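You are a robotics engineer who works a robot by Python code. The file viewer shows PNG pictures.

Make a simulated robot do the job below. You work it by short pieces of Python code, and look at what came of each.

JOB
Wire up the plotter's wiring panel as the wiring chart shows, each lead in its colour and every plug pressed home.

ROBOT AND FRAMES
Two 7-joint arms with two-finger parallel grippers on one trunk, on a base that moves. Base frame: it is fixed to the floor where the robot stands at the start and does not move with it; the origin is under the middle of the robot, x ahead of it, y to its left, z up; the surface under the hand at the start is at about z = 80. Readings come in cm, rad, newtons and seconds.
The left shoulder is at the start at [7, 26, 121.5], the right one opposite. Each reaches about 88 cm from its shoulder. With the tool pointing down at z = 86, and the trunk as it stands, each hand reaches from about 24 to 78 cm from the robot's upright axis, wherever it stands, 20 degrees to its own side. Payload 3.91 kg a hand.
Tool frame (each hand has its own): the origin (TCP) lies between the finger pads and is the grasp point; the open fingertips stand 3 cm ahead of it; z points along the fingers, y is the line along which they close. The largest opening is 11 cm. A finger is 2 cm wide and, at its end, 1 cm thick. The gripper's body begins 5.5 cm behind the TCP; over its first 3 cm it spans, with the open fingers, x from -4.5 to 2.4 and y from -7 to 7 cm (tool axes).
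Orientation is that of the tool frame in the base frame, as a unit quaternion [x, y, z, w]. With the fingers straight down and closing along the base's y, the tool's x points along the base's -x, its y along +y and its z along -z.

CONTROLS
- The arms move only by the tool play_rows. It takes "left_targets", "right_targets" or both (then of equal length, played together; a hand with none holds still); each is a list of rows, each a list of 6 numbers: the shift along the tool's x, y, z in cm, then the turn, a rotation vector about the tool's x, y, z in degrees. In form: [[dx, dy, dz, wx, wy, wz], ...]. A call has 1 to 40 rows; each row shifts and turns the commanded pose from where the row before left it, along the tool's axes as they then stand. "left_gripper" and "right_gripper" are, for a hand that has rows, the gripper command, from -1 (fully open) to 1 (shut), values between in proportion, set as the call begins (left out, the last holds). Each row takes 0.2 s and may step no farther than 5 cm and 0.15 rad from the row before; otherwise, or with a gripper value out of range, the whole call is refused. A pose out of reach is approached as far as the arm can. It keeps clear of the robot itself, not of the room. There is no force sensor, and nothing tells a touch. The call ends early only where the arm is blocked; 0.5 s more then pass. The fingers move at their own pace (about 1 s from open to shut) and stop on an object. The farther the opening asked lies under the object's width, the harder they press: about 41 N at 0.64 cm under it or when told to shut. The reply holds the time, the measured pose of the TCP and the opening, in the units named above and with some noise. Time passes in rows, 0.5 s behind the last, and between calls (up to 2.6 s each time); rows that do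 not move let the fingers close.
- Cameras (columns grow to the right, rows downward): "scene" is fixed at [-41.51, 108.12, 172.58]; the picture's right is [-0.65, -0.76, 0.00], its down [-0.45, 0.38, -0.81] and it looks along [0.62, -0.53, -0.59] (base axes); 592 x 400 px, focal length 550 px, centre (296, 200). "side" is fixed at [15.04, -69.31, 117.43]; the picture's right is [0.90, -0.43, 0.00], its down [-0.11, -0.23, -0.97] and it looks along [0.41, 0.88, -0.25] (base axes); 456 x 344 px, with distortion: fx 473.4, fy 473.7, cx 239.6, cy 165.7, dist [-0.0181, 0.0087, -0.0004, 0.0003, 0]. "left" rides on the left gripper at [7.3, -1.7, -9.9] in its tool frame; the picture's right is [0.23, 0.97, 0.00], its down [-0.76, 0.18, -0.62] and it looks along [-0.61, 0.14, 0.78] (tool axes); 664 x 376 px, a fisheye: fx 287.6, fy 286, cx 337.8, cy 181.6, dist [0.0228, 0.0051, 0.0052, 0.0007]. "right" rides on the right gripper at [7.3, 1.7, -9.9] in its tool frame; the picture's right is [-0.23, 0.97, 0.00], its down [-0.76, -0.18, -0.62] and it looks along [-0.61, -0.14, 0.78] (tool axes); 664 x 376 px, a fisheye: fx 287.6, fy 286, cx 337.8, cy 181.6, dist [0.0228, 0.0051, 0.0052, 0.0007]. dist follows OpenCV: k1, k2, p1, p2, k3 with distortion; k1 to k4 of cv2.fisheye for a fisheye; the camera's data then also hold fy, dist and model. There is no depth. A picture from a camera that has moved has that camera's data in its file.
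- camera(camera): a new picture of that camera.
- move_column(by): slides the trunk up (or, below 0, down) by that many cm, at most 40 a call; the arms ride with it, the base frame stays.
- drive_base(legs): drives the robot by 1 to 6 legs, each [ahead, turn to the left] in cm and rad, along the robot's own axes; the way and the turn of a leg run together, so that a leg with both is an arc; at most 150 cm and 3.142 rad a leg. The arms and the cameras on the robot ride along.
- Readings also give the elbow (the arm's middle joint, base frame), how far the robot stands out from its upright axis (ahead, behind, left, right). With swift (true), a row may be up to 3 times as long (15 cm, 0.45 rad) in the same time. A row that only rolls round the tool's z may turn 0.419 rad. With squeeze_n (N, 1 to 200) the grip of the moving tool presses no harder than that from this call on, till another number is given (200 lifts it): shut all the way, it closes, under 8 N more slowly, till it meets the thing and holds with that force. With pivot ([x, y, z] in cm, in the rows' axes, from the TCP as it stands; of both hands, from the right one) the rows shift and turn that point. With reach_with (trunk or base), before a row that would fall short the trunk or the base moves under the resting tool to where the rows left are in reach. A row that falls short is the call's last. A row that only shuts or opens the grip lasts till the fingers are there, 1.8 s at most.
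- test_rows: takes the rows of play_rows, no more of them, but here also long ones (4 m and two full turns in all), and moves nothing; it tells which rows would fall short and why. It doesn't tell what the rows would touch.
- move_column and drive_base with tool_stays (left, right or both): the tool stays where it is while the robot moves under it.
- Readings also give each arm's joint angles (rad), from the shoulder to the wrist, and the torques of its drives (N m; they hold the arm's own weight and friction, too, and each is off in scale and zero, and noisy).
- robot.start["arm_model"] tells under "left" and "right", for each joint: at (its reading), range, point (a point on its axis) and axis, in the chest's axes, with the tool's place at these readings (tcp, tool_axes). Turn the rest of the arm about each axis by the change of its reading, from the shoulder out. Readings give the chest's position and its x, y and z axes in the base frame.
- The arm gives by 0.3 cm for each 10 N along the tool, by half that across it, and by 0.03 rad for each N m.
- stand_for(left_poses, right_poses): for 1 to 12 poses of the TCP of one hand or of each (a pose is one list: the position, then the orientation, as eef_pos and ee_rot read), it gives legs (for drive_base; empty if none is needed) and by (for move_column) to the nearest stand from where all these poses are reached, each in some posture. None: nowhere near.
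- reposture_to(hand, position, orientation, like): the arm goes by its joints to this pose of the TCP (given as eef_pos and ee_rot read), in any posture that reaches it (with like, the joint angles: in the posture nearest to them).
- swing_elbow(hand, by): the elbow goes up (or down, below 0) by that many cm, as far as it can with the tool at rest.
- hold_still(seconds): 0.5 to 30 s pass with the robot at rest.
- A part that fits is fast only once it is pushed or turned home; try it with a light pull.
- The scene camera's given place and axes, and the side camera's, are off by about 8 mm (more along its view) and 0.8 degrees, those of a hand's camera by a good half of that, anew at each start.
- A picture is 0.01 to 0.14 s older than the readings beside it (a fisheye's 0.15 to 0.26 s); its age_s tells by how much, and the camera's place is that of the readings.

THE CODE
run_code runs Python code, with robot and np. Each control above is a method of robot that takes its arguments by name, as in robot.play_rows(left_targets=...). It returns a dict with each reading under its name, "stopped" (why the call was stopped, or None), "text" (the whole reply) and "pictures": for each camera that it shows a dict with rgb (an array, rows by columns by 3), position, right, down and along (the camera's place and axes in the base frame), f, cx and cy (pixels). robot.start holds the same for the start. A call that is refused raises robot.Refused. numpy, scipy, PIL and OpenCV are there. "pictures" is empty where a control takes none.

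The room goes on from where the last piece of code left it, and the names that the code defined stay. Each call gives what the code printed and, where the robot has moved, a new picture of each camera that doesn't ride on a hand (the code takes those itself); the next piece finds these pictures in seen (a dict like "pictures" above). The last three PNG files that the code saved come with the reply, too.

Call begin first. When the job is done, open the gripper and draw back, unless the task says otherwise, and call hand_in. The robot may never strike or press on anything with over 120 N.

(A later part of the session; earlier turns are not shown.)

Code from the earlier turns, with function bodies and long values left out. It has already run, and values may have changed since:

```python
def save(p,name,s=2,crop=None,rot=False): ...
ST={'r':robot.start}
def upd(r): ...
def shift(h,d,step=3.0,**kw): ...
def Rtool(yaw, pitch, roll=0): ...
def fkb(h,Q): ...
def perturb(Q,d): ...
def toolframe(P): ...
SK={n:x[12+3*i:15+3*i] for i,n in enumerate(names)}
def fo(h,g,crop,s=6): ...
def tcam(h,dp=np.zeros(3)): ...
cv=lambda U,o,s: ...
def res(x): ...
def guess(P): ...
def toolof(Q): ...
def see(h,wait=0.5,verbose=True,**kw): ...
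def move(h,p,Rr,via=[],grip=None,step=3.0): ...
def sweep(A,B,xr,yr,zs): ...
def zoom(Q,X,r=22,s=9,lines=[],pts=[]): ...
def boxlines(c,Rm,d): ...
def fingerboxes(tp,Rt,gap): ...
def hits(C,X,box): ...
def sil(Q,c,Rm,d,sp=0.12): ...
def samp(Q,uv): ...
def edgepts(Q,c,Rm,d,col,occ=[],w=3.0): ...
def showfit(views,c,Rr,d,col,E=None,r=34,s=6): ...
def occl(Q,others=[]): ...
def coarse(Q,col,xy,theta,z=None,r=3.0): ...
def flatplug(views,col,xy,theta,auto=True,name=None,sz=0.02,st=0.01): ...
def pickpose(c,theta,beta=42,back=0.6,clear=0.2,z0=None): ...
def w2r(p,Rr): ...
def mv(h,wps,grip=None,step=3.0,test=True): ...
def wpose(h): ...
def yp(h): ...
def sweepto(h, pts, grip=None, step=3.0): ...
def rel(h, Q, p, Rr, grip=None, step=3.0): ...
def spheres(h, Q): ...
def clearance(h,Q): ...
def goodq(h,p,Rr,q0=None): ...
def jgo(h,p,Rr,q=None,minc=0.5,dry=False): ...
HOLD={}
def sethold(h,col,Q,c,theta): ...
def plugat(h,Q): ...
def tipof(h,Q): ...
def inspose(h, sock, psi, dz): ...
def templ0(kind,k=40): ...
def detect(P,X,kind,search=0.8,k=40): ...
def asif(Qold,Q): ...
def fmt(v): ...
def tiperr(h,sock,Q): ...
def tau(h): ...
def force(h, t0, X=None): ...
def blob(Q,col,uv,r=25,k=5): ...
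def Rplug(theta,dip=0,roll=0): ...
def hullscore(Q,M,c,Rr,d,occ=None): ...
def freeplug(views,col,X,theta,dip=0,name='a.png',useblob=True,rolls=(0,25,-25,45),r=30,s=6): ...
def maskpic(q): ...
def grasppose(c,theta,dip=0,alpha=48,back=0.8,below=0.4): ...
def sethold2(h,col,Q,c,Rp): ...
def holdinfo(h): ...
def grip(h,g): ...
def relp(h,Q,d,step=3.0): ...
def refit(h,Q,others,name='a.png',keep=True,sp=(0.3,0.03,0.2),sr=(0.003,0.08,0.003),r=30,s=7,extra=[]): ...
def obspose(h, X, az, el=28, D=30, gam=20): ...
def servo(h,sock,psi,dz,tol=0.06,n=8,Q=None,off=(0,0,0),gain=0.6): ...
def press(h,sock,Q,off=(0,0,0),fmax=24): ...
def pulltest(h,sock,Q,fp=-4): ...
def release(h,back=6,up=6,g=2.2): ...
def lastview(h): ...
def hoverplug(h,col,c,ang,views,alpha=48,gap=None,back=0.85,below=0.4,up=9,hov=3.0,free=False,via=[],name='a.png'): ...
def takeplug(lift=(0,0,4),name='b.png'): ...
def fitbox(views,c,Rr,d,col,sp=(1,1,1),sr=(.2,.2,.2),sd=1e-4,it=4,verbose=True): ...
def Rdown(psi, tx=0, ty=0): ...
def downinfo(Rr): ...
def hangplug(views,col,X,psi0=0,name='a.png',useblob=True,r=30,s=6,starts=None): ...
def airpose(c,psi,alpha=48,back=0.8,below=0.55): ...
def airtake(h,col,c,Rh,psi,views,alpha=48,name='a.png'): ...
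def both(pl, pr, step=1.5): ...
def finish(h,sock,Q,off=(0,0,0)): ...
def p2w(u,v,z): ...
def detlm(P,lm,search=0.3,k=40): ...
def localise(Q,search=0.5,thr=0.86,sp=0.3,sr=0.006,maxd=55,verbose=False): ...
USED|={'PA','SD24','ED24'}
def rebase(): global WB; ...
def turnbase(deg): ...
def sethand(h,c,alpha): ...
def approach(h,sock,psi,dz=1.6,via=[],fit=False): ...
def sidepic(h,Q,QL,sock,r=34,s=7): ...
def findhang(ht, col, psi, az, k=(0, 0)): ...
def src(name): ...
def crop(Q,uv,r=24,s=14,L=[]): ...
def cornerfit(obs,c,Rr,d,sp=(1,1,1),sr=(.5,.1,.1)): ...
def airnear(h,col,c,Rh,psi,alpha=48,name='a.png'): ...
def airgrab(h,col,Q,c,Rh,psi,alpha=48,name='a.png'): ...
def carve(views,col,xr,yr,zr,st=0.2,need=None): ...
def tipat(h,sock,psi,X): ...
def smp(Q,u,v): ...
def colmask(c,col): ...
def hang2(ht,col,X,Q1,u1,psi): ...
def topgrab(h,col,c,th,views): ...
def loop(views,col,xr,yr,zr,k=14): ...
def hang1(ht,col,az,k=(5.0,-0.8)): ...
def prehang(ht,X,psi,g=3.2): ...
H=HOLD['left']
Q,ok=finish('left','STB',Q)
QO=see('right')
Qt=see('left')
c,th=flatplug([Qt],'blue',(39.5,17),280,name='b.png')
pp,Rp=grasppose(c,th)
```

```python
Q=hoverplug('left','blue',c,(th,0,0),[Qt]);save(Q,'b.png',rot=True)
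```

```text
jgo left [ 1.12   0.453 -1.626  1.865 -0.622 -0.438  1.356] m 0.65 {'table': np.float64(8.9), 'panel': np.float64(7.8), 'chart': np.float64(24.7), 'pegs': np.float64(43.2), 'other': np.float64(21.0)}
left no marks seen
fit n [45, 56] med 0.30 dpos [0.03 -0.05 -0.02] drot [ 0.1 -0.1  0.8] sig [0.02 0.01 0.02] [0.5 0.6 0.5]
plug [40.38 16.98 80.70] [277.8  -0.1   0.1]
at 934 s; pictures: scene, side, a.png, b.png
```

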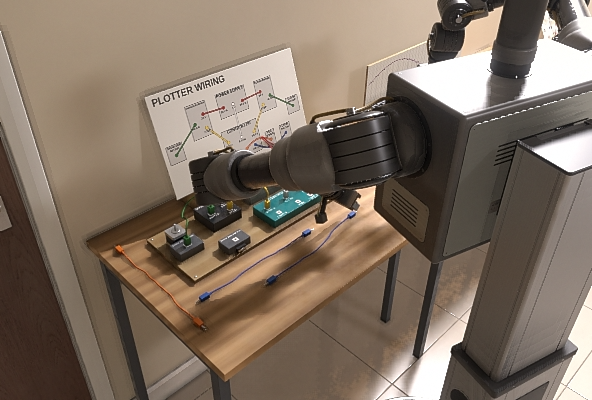

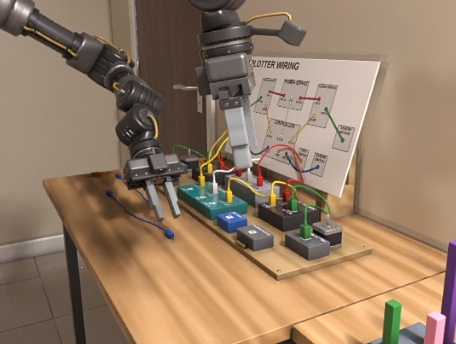

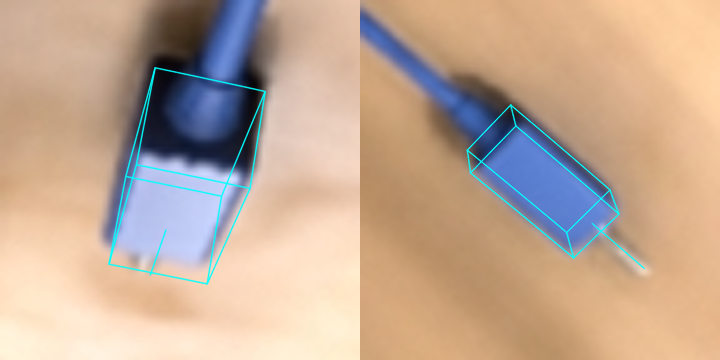

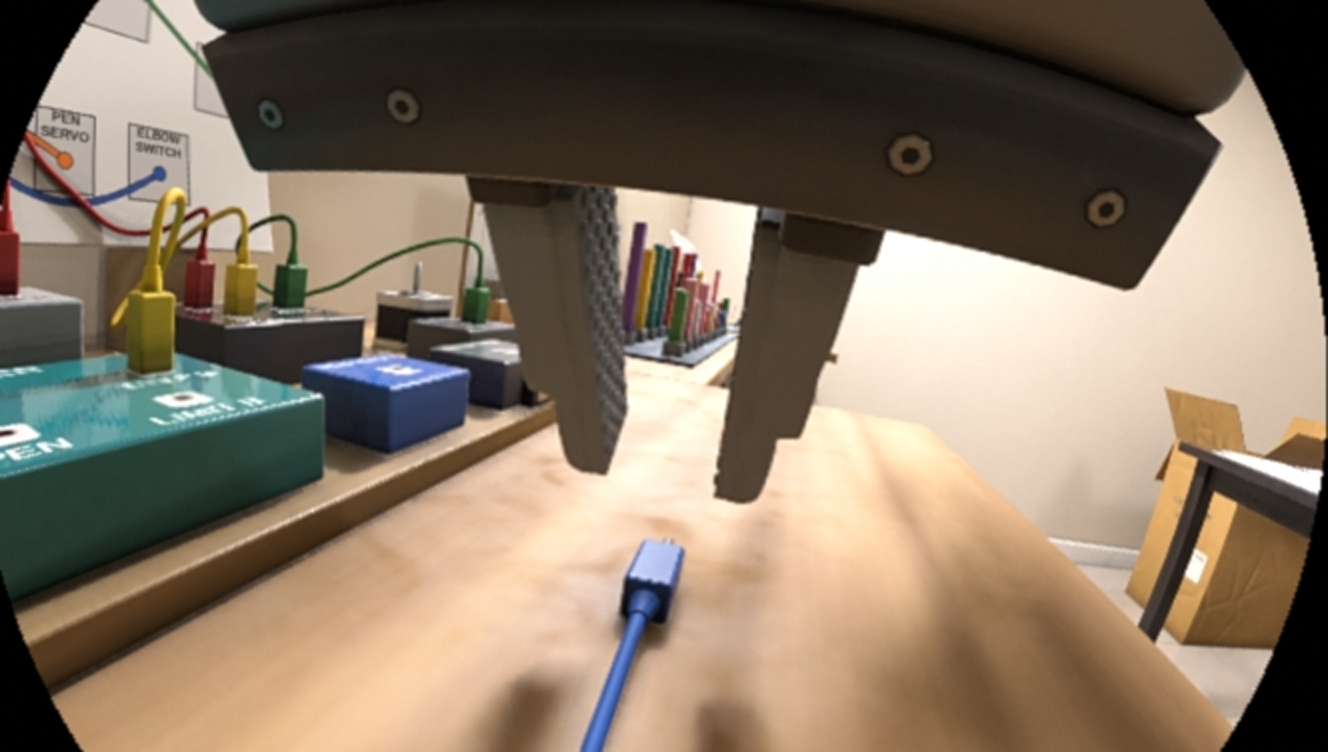

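```python
ST['G']['c']=ST['G']['c']+[0,0.12,0]
Qu=takeplug()
sweepto('left',[([38.5,25,95],274,36),([37,33,104],260,25),([36,39,114],235,5),([39,37,122],205,-12),([46,14,124],176,-25)],step=1.7)
QH=see('left',wait=3);save(QH,'a.png')
```

```text
at grasp [0.03 -0.01 -0.02]
gap 1.08
hold [0.11 0.00 3.16] alpha 47.8 back 0.81 below 0.43, finger to face 0.53
gap 1.08
left 20 of 21 med 0.11 shift [0.13 -0.10 0.05] turn [-0.02 0.13 -0.09]
at 952 s; pictures: scene, side, b.png, a.png
```

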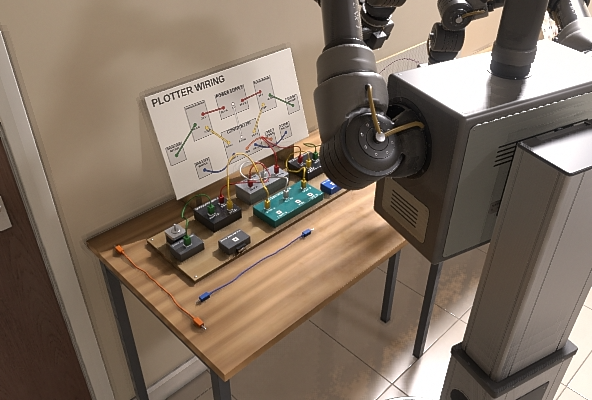

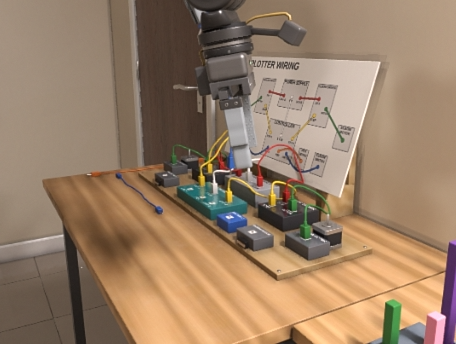

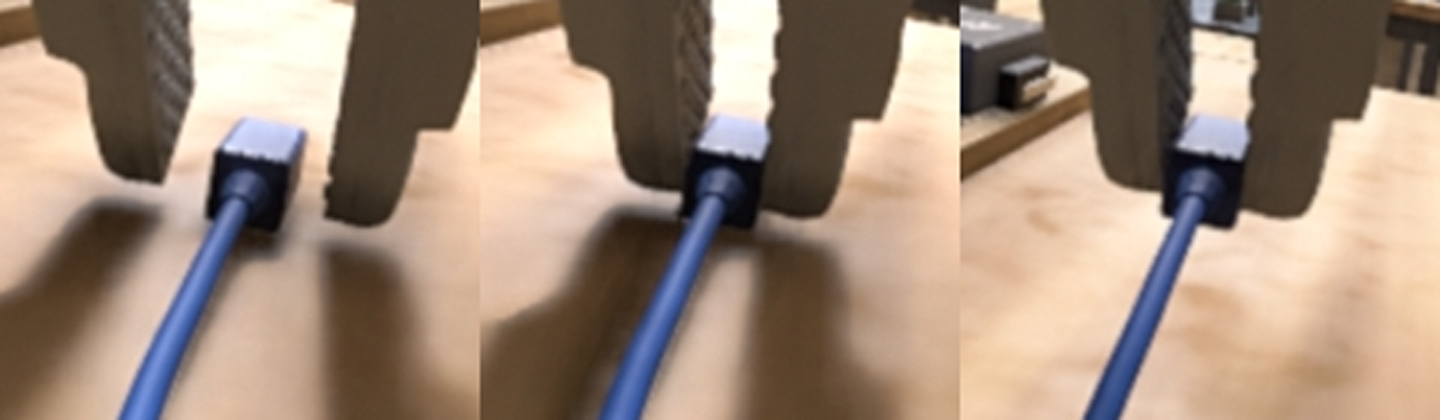

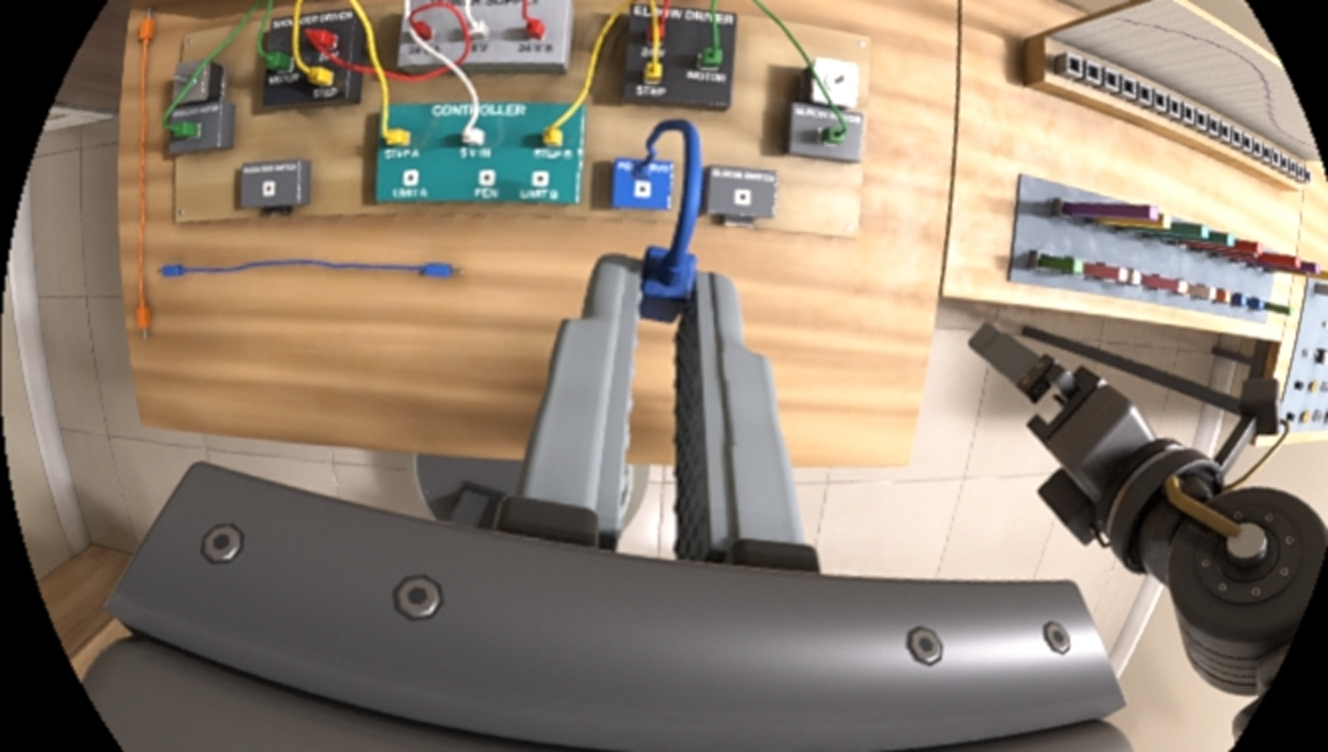

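```python
sweepto('left',[([46.5,7.5,124],174,-25)],step=1.0);upd(robot.hold_still(seconds=2))
X,Q1,u1=hang1('right','blue',68,k=(5.2,0.5))
c,Rh=hang2('right','blue',X,Q1,u1,0)
```

```text
left 14 of 14 med 0.10 shift [0.01 -0.07 0.14] turn [-0.03 -0.02 0.04]
jgo right [ 1.394  0.819 -1.69   1.38  -0.613  0.583  0.922] m 0.85 {'table': np.float64(18.3), 'panel': np.float64(11.7), 'chart': np.float64(27.4), 'pegs': np.float64(15.0), 'other': np.float64(7.1)}
right 12 of 12 med 0.09 shift [0.02 -0.06 0.03] turn [0.13 -0.04 0.06]
left 14 of 15 med 0.10 shift [0.01 -0.02 0.16] turn [-0.08 -0.02 0.03]
guess [53.13 7.53 94.47] seen [52.60 7.78 94.64]
jgo right [ 1.481  0.369 -1.987  2.05  -0.98  -1.1   -0.292] m 0.46 {'table': np.float64(9.8), 'panel': np.float64(3.7), 'chart': np.float64(22.6), 'pegs': np.float64(14.9), 'other': np.float64(6.0)}
right 22 of 24 med 0.10 shift [0.10 -0.14 0.03] turn [0.03 -0.04 0.06]
[52.807  8.155 94.568] [array([-0.5,  0.5]), array([0.1, 1.1])]
fit n [56, 57] med 0.35 dpos [0.12 -0.04 0.02] drot [-5.2 -0.5  0.4] sig [0.02 0.01 0.02] [1.3 1.2 0.7]
plug [52.71 8.14 94.48] psi,lean [ 0.6 -3.3  1.2] coarse [-5. -3.  1.]
at 966 s; pictures: scene, side, c.png, b.png, a.png
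```

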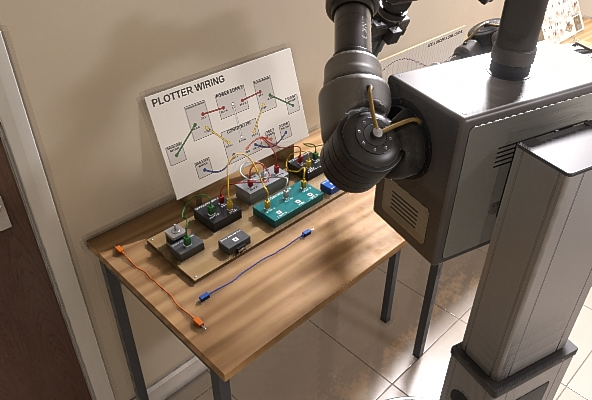

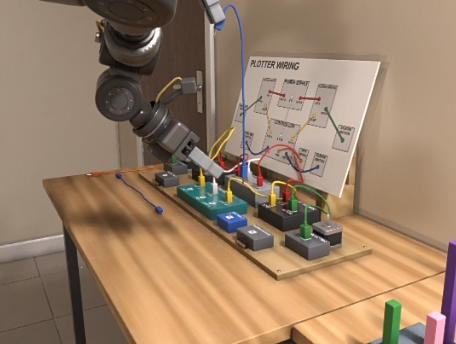

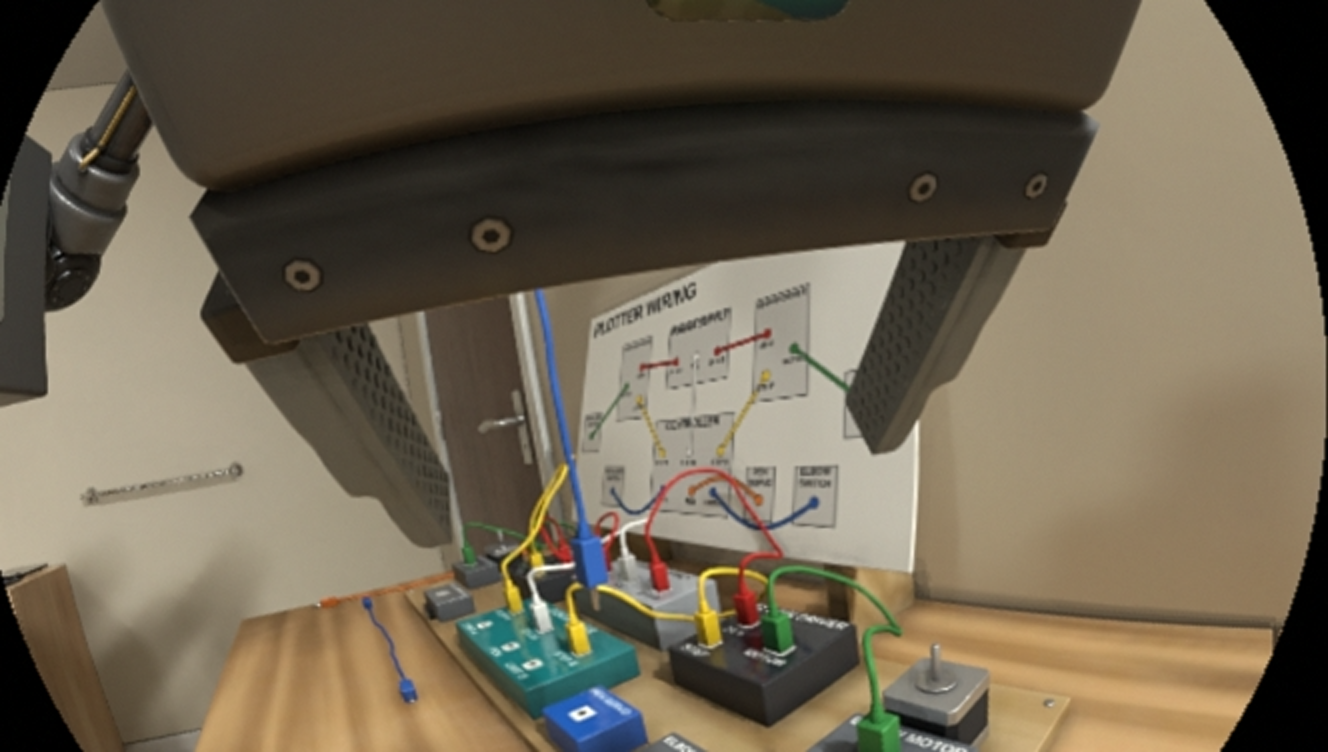

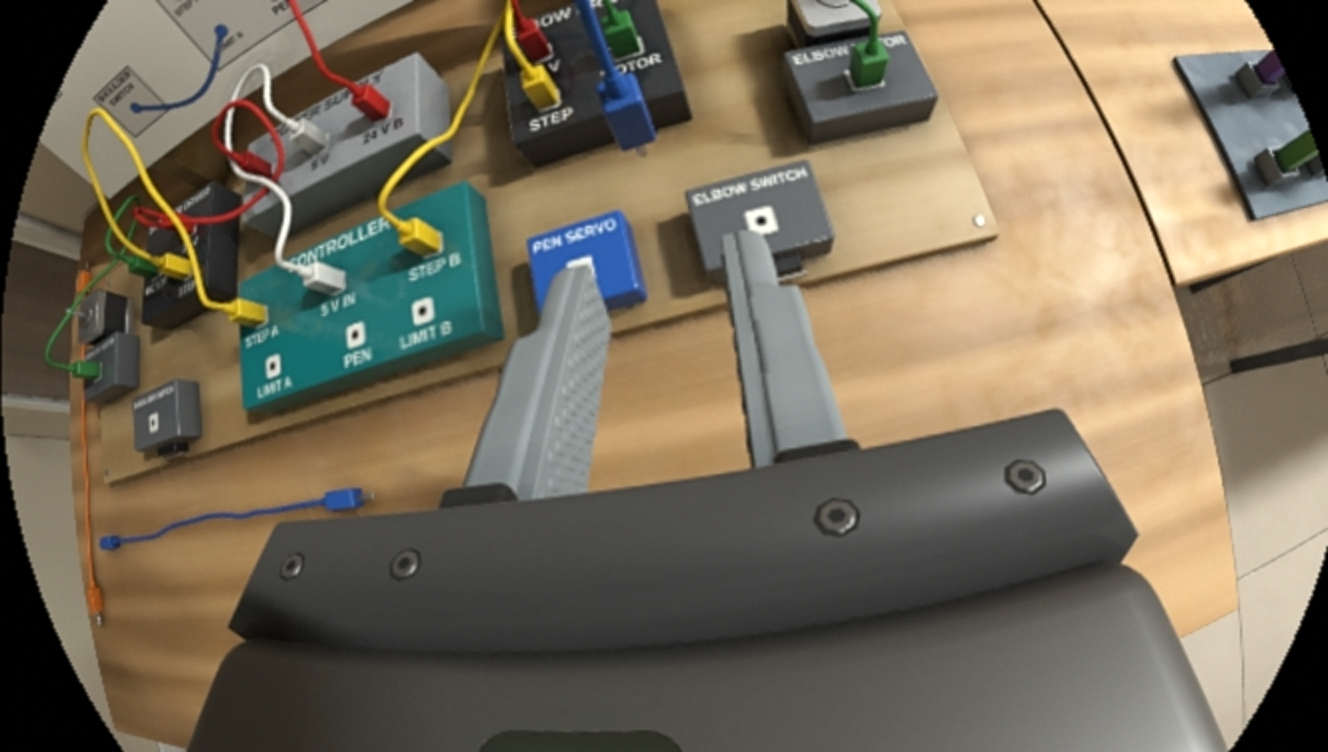

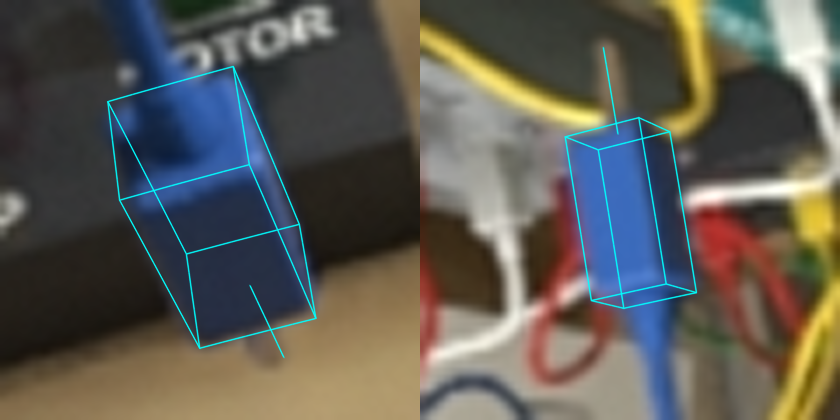

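```python
Q,c,Rh=airnear('right','blue',c,Rh,2,name='b.png')
Qg=airgrab('right','blue',Q,c,Rh,2,name='c.png')
assert 0.9<ST['r']['right_finger_gap']<1.25
both([([47.5,15,117],174,-35),([48,21,106],176,-45),([48.5,22.3,95],178,-48)],[([50,4,98],184,-48),([50,2.5,98],188,-48),([50,2.5,96],190,-48)])
Q=see('left',wait=1);QO=see('right',wait=0)
H0={h:dict(HOLD[h]) for h in HOLD}
refit('left',Q,[QO],keep=False,extra=[HOLD['left']['Qu']])
```

```text
right 21 of 21 med 0.09 shift [-0.03 -0.10 0.01] turn [0.09 -0.06 -0.00]
fit n [57] med 0.23 dpos [-0.02 -0.01 0.05] drot [-1.6 -0.2 -1.8] sig [0.06 0.01 0.04] [1.1 1.  0.6]
plug [52.67 8.15 94.50] [ 2.2 -3.5 -0.6]
at grasp [0.05 0.03 0.06]
gap 1.08
hold [-0.09 -0.01 3.05] alpha 51.3 back 0.93 below 0.59, finger to face 0.57
left 26 of 26 med 0.09 shift [0.04 -0.04 -0.03] turn [0.02 -0.02 0.08]
right 19 of 20 med 0.09 shift [0.08 -0.09 0.08] turn [0.11 0.01 0.14]
fit n [12, 23, 3] med 0.11 dpos [-0.07 0.01 -0.11] drot [-0.   0.2 -0. ] sig [0.03 0.01 0.02] [0.2 0.9 0.2]
at 978 s; pictures: scene, side, b.png, c.png, a.png
```

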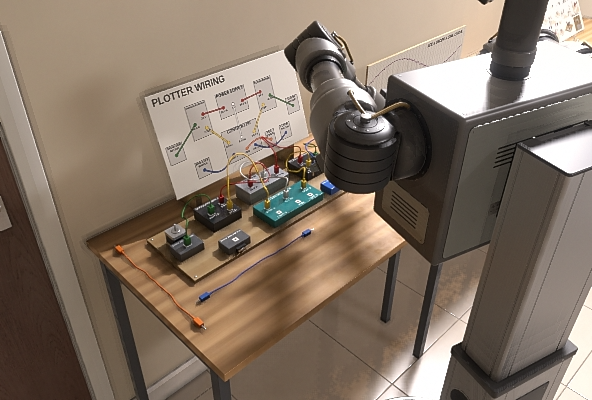

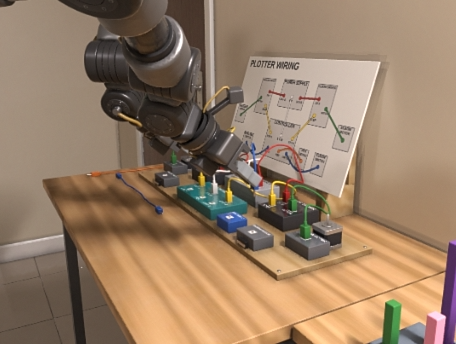

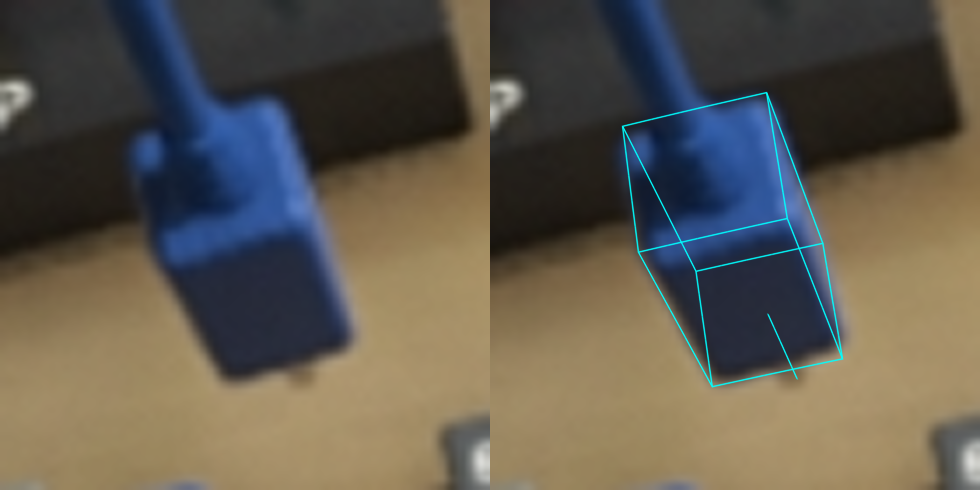

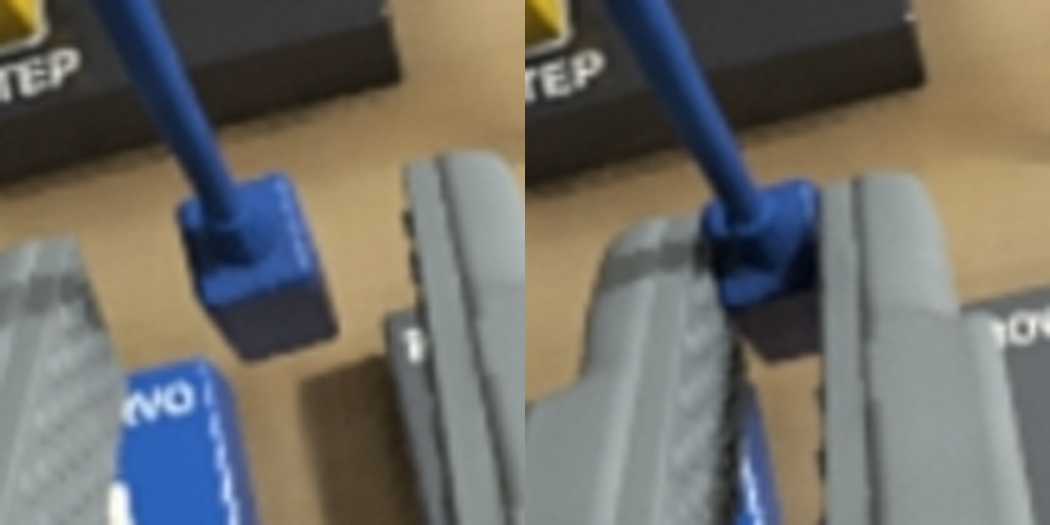

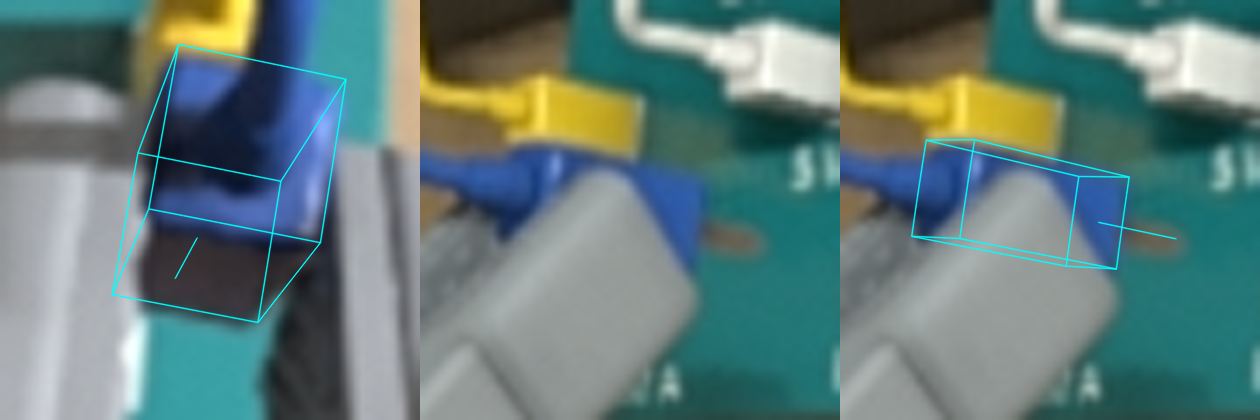

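```python
refit('left',Q,[QO],keep=True,name=None,extra=[HOLD['left']['Qu']])
H=HOLD['left'];sethand('left',H['c'],48.8)
Q=approach('left','LB',0);save(Q,'b.png')
```

```text
fit n [12, 23, 3] med 0.11 dpos [-0.07 0.01 -0.11] drot [-0.   0.2 -0. ] sig [0.03 0.01 0.02] [0.2 0.9 0.2]
hold [0.23 0.01 3.19] alpha 47.6 back 0.75 below 0.33, finger to face 0.47
hold [0.23 0.01 3.19] alpha 48.8 back 0.75 below 0.31, finger to face 0.45
left 13 of 14 med 0.08 shift [0.04 -0.04 0.13] turn [0.03 0.04 -0.01]
 servo [0.01 -0.00 -1.18] 0.4 deg 13
 servo [-0.03 -0.11 0.02] 0.4 deg 13
 servo [0.03 0.00 -0.06] 0.4 deg 13
right 19 of 20 med 0.09 shift [0.07 -0.09 0.05] turn [0.12 -0.04 0.13]
at 982 s; pictures: scene, side, a.png, b.png
```

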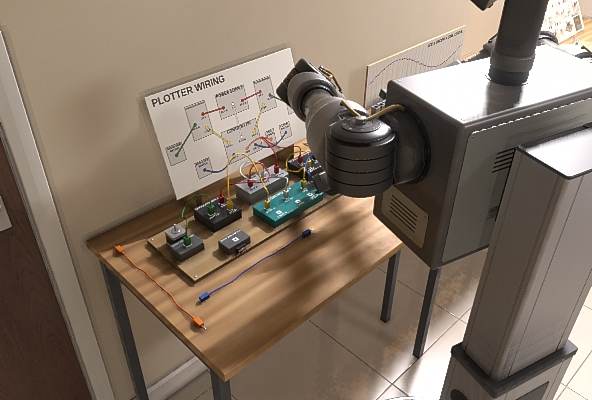

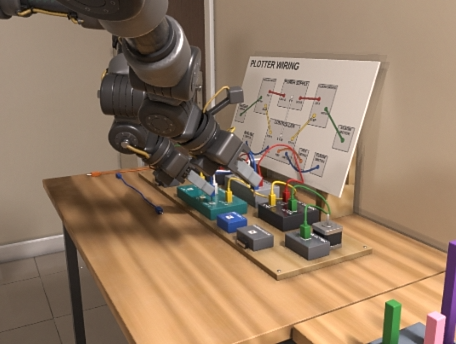

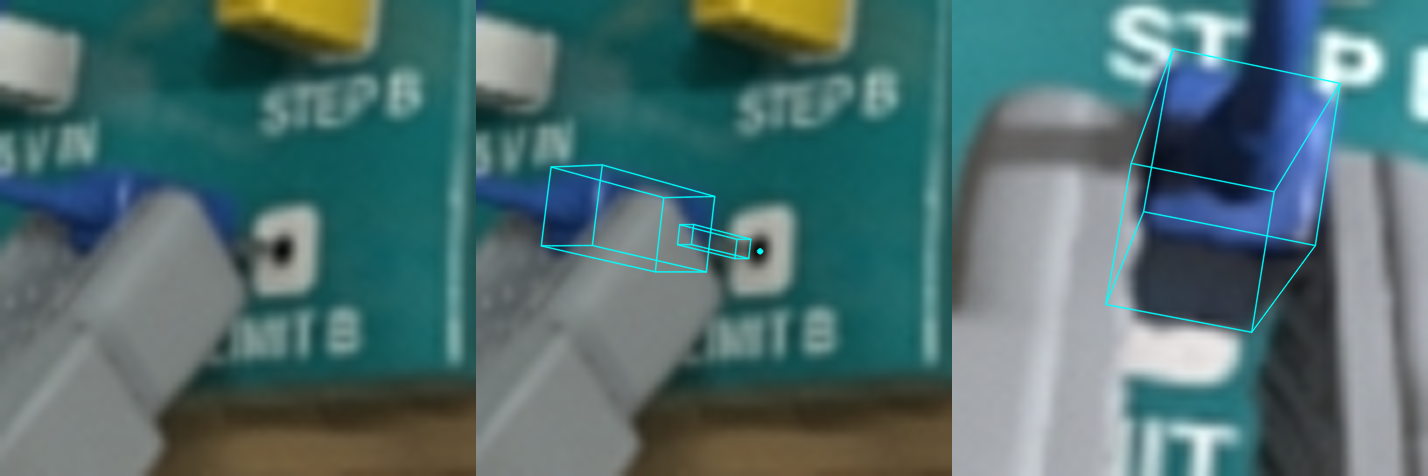

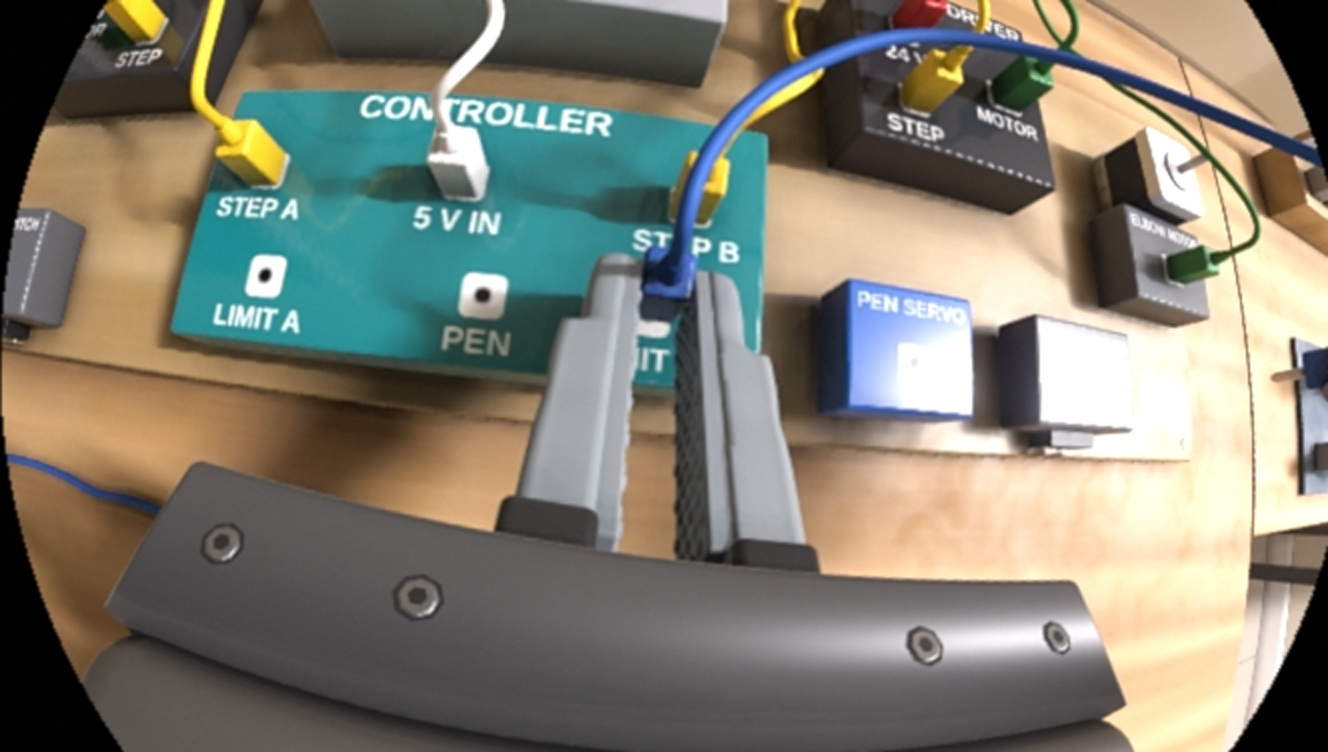

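```python
Q,ok=finish('left','LB',Q)
```

```text
press [-0.04 -0.08 0.10] F [ 0.2 -0.3 -0.7] 1.08 12
 press [0.03 -0.02 -0.10] F [ 0.   0.2 -0. ] 1.08 12
 press [0.02 -0.02 -0.24] F [ 3.2 -1.7  1.7] 1.08 14
 press [0.03 -0.02 -0.60] F [ 1.9 -0.5  1.2] 1.08 13
 press [0.02 -0.02 -0.75] F [1.7 0.1 6.3] 1.08 13
 press [0.03 -0.02 -0.85] F [-0.3 -0.8 10.9] 1.08 12
 press [0.03 -0.03 -1.26] F [2.1 0.1 7.3] 1.08 13
 press [0.04 -0.03 -1.27] F [ 0.8 -0.4 14.4] 1.08 13
 press [0.05 -0.03 -1.27] F [ 1.6  0.9 21. ] 1.08 15
right 19 of 20 med 0.09 shift [0.09 -0.14 -0.02] turn [0.18 -0.07 0.02]
 pull [0.04 -0.03 -1.27] F [-1.7 -0.3 11. ]
 pull [0.03 -0.02 -1.27] F [-1.3 -1.2 -3.5]
 pull [0.03 -0.02 -1.27] F [-0.1 -1.5 -5. ]
HOME
at 994 s; pictures: scene, side, a.png
```

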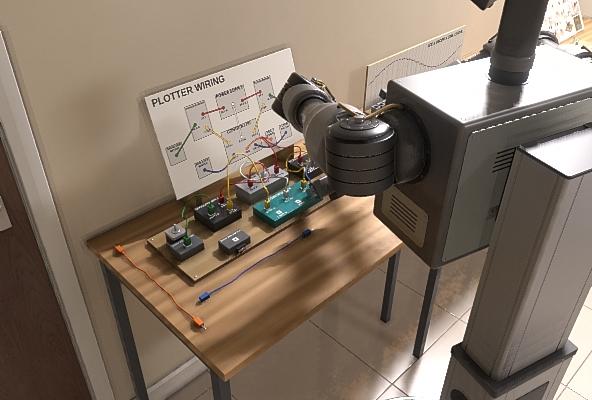

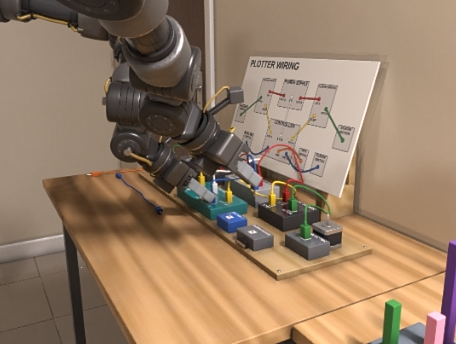

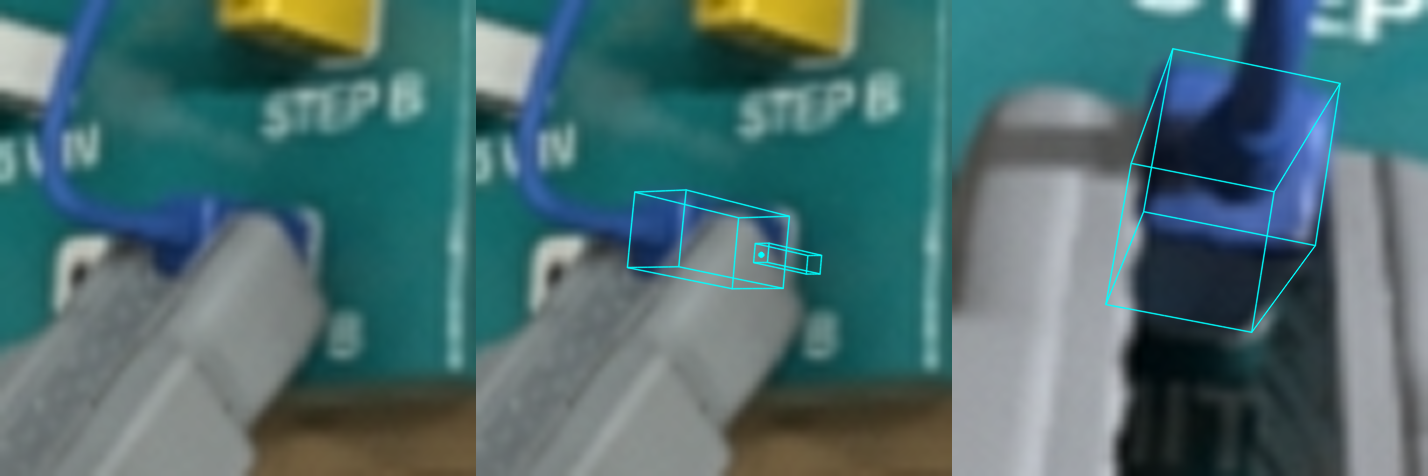

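```python
USED.add('LB');release('left',back=7,up=5);shift('left',[-1,5,3])
grip('left',11);jgo('left',*obspose('left',SK['ES']+[0,0,3],-62,el=28,D=34))
mv('right',[tipat('right','ES',4,X) for X in([52,4,88.5],)],step=1.5)
Q=see('right',wait=1);QO=see('left',wait=0);save(Q,'c.png');save(QO,'b.png',rot=True)
refit('right',Q,[QO],keep=False)
```

```text
jgo left [ 1.441  0.466 -1.742  2.037 -0.739 -0.609  1.983] m 0.48 {'table': np.float64(11.3), 'panel': np.float64(8.8), 'chart': np.float64(24.7), 'pegs': np.float64(47.5), 'other': np.float64(9.3)}
right 22 of 24 med 0.12 shift [0.11 -0.13 -0.06] turn [0.04 -0.05 0.03]
left 12 of 12 med 0.09 shift [0.08 -0.01 0.10] turn [-0.12 0.07 0.05]
fit n [4, 6] med 0.07 dpos [0.03 -0.00 -0.06] drot [ 0.   2.2 -0. ] sig [0.05 0.03 0.03] [0.2 1.7 0.2]
at 1005 s; pictures: scene, side, c.png, b.png, a.png
```

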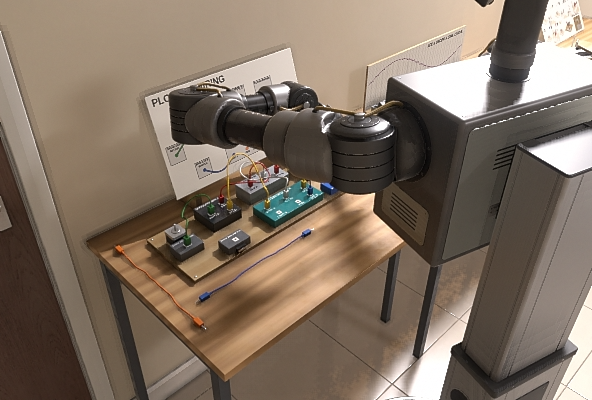

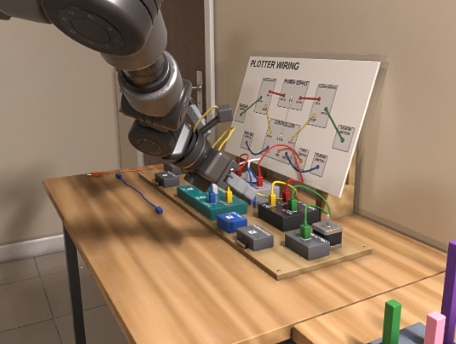

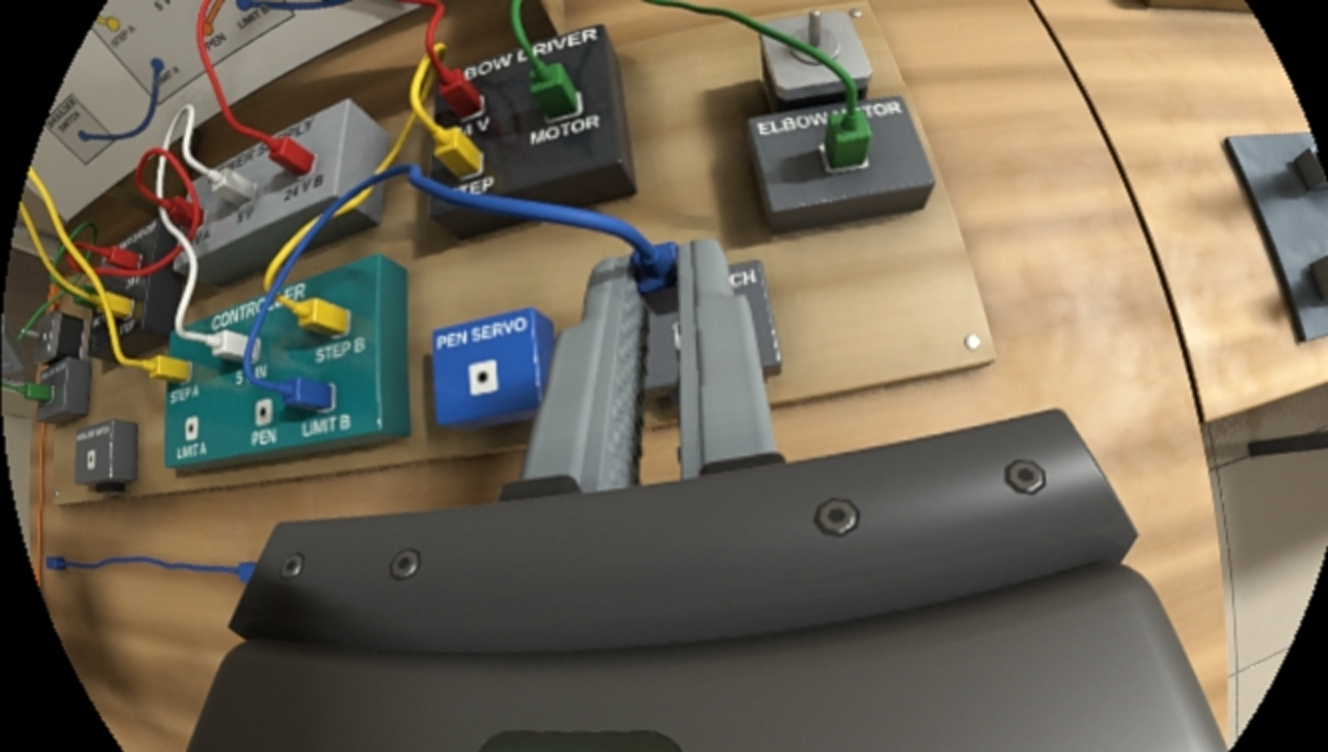

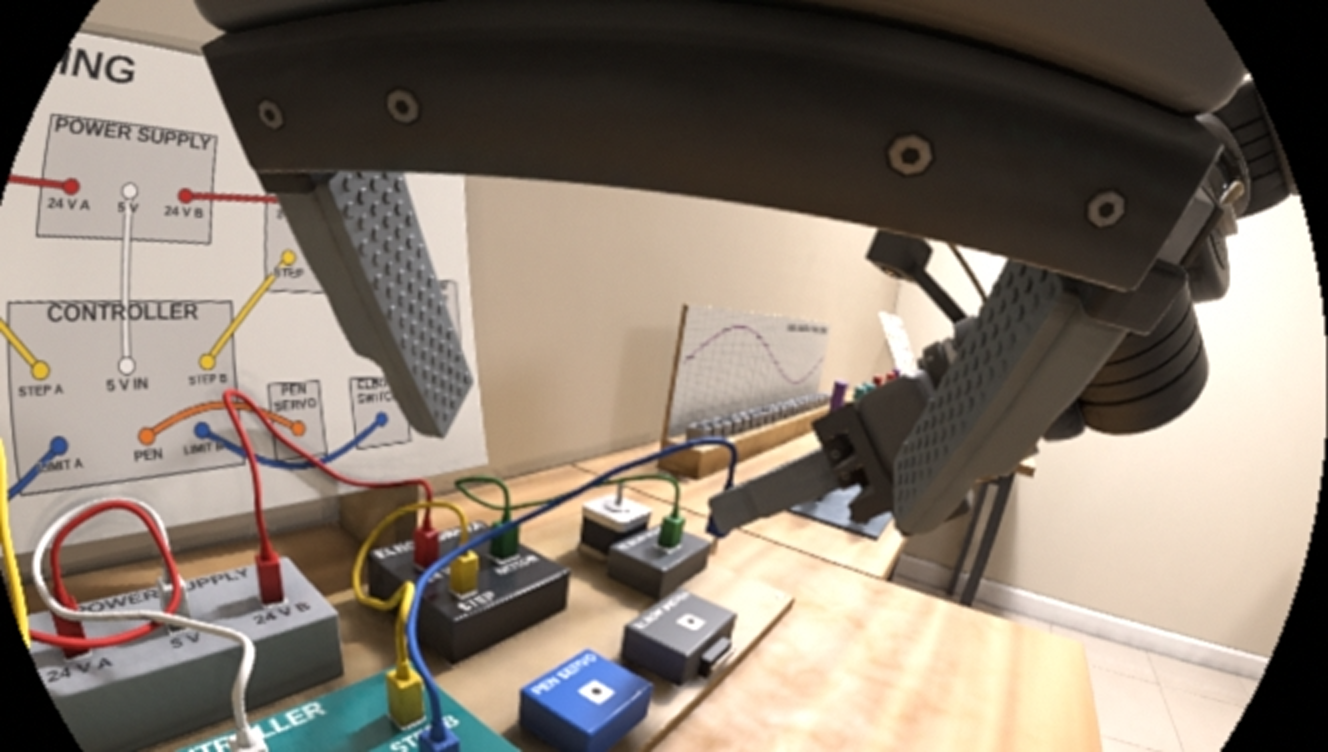

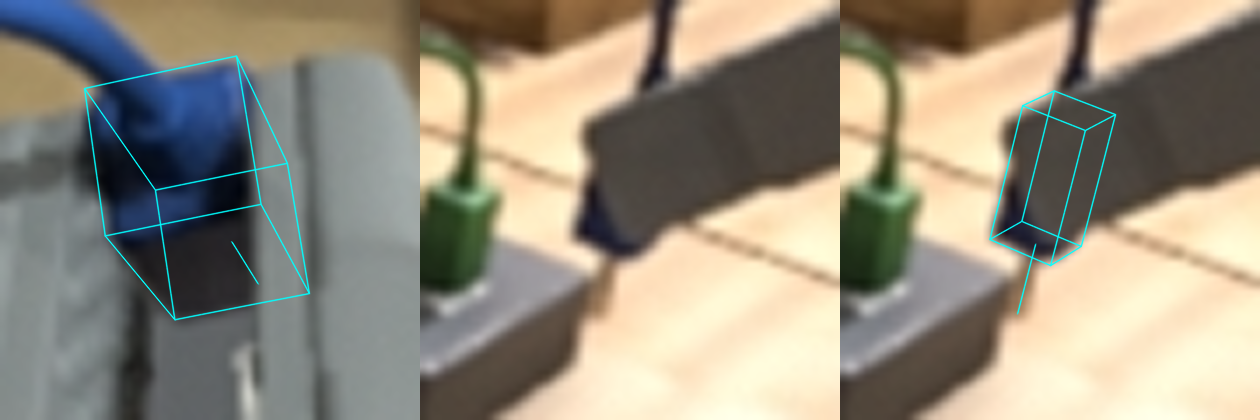

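```python
refit('right',Q,[QO],keep=True,name=None)
H=HOLD['right'];sethand('right',H['c'],50.0)
Q=approach('right','ES',4)
```

```text
fit n [4, 6] med 0.07 dpos [0.03 -0.00 -0.06] drot [ 0.   2.2 -0. ] sig [0.05 0.03 0.03] [0.2 1.7 0.2]
hold [-0.07 -0.01 3.11] alpha 49.0 back 0.93 below 0.57, finger to face 0.62
hold [-0.07 -0.01 3.11] alpha 50.0 back 0.94 below 0.55, finger to face 0.61
right 19 of 21 med 0.11 shift [0.03 -0.06 -0.00] turn [0.12 -0.14 0.05]
 servo [-0.03 0.03 -1.19] 0.2 deg 19
 servo [0.01 0.06 -0.03] 0.2 deg 18
left 11 of 11 med 0.08 shift [0.08 -0.04 0.09] turn [-0.06 0.06 0.05]
at 1008 s; pictures: scene, side, a.png
```

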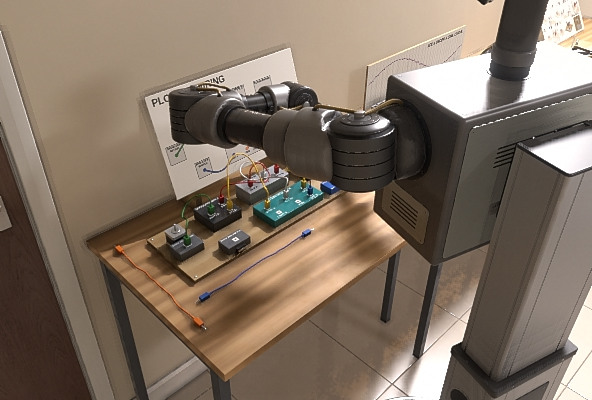

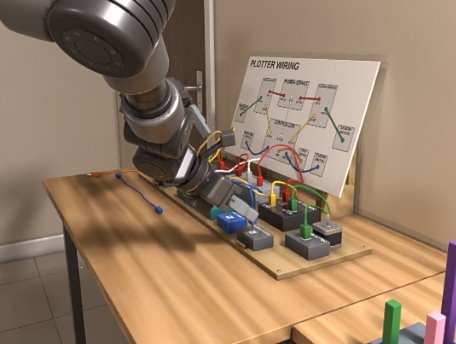

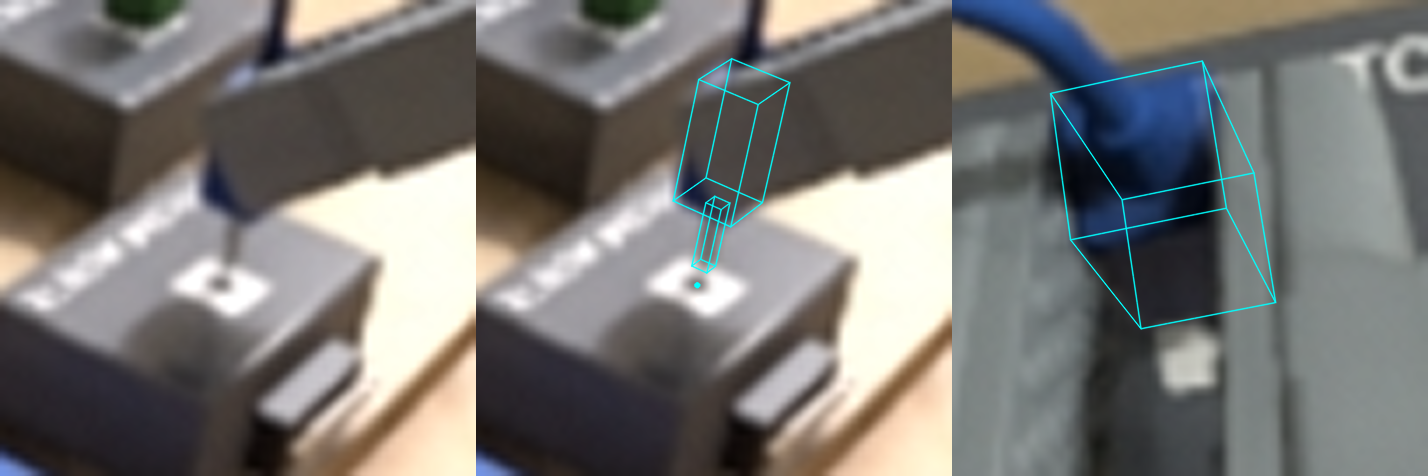

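```python
Q,ok=finish('right','ES',Q)
```

```text
press [-0.01 -0.04 0.16] F [ 0.9  0.5 -1.1] 1.04 19
 press [-0.02 -0.02 -0.12] F [-0.3  0.2  0.9] 1.04 18
 press [-0.02 -0.01 -0.30] F [-0.3 -0.3  4.7] 1.04 19
 press [-0.01 -0.02 -0.62] F [1.7 1.  3.8] 1.04 19
 press [-0.02 -0.02 -0.71] F [ 0.6 -0.3  7.7] 1.04 19
 press [-0.01 -0.01 -0.86] F [-0.4 -0.1 12.6] 1.04 17
 press [0.01 -0.01 -1.20] F [-0.3 -1.3 11.3] 1.04 17
 press [0.01 -0.01 -1.27] F [-0.4 -0.9 17.9] 1.04 17
 press [0.01 -0.01 -1.28] F [-1.7 -2.  25.1] 1.04 15
left 8 of 8 med 0.07 shift [0.13 -0.02 0.03] turn [-0.10 -0.12 -0.03]
 pull [0.01 -0.00 -1.28] F [-0.6 -0.6 12.8]
 pull [-0.00 -0.01 -1.27] F [ 1.7  1.9 -1.4]
 pull [-0.00 -0.01 -1.27] F [ 3.6  2.9 -6. ]
HOME
at 1021 s; pictures: scene, side, a.png
```

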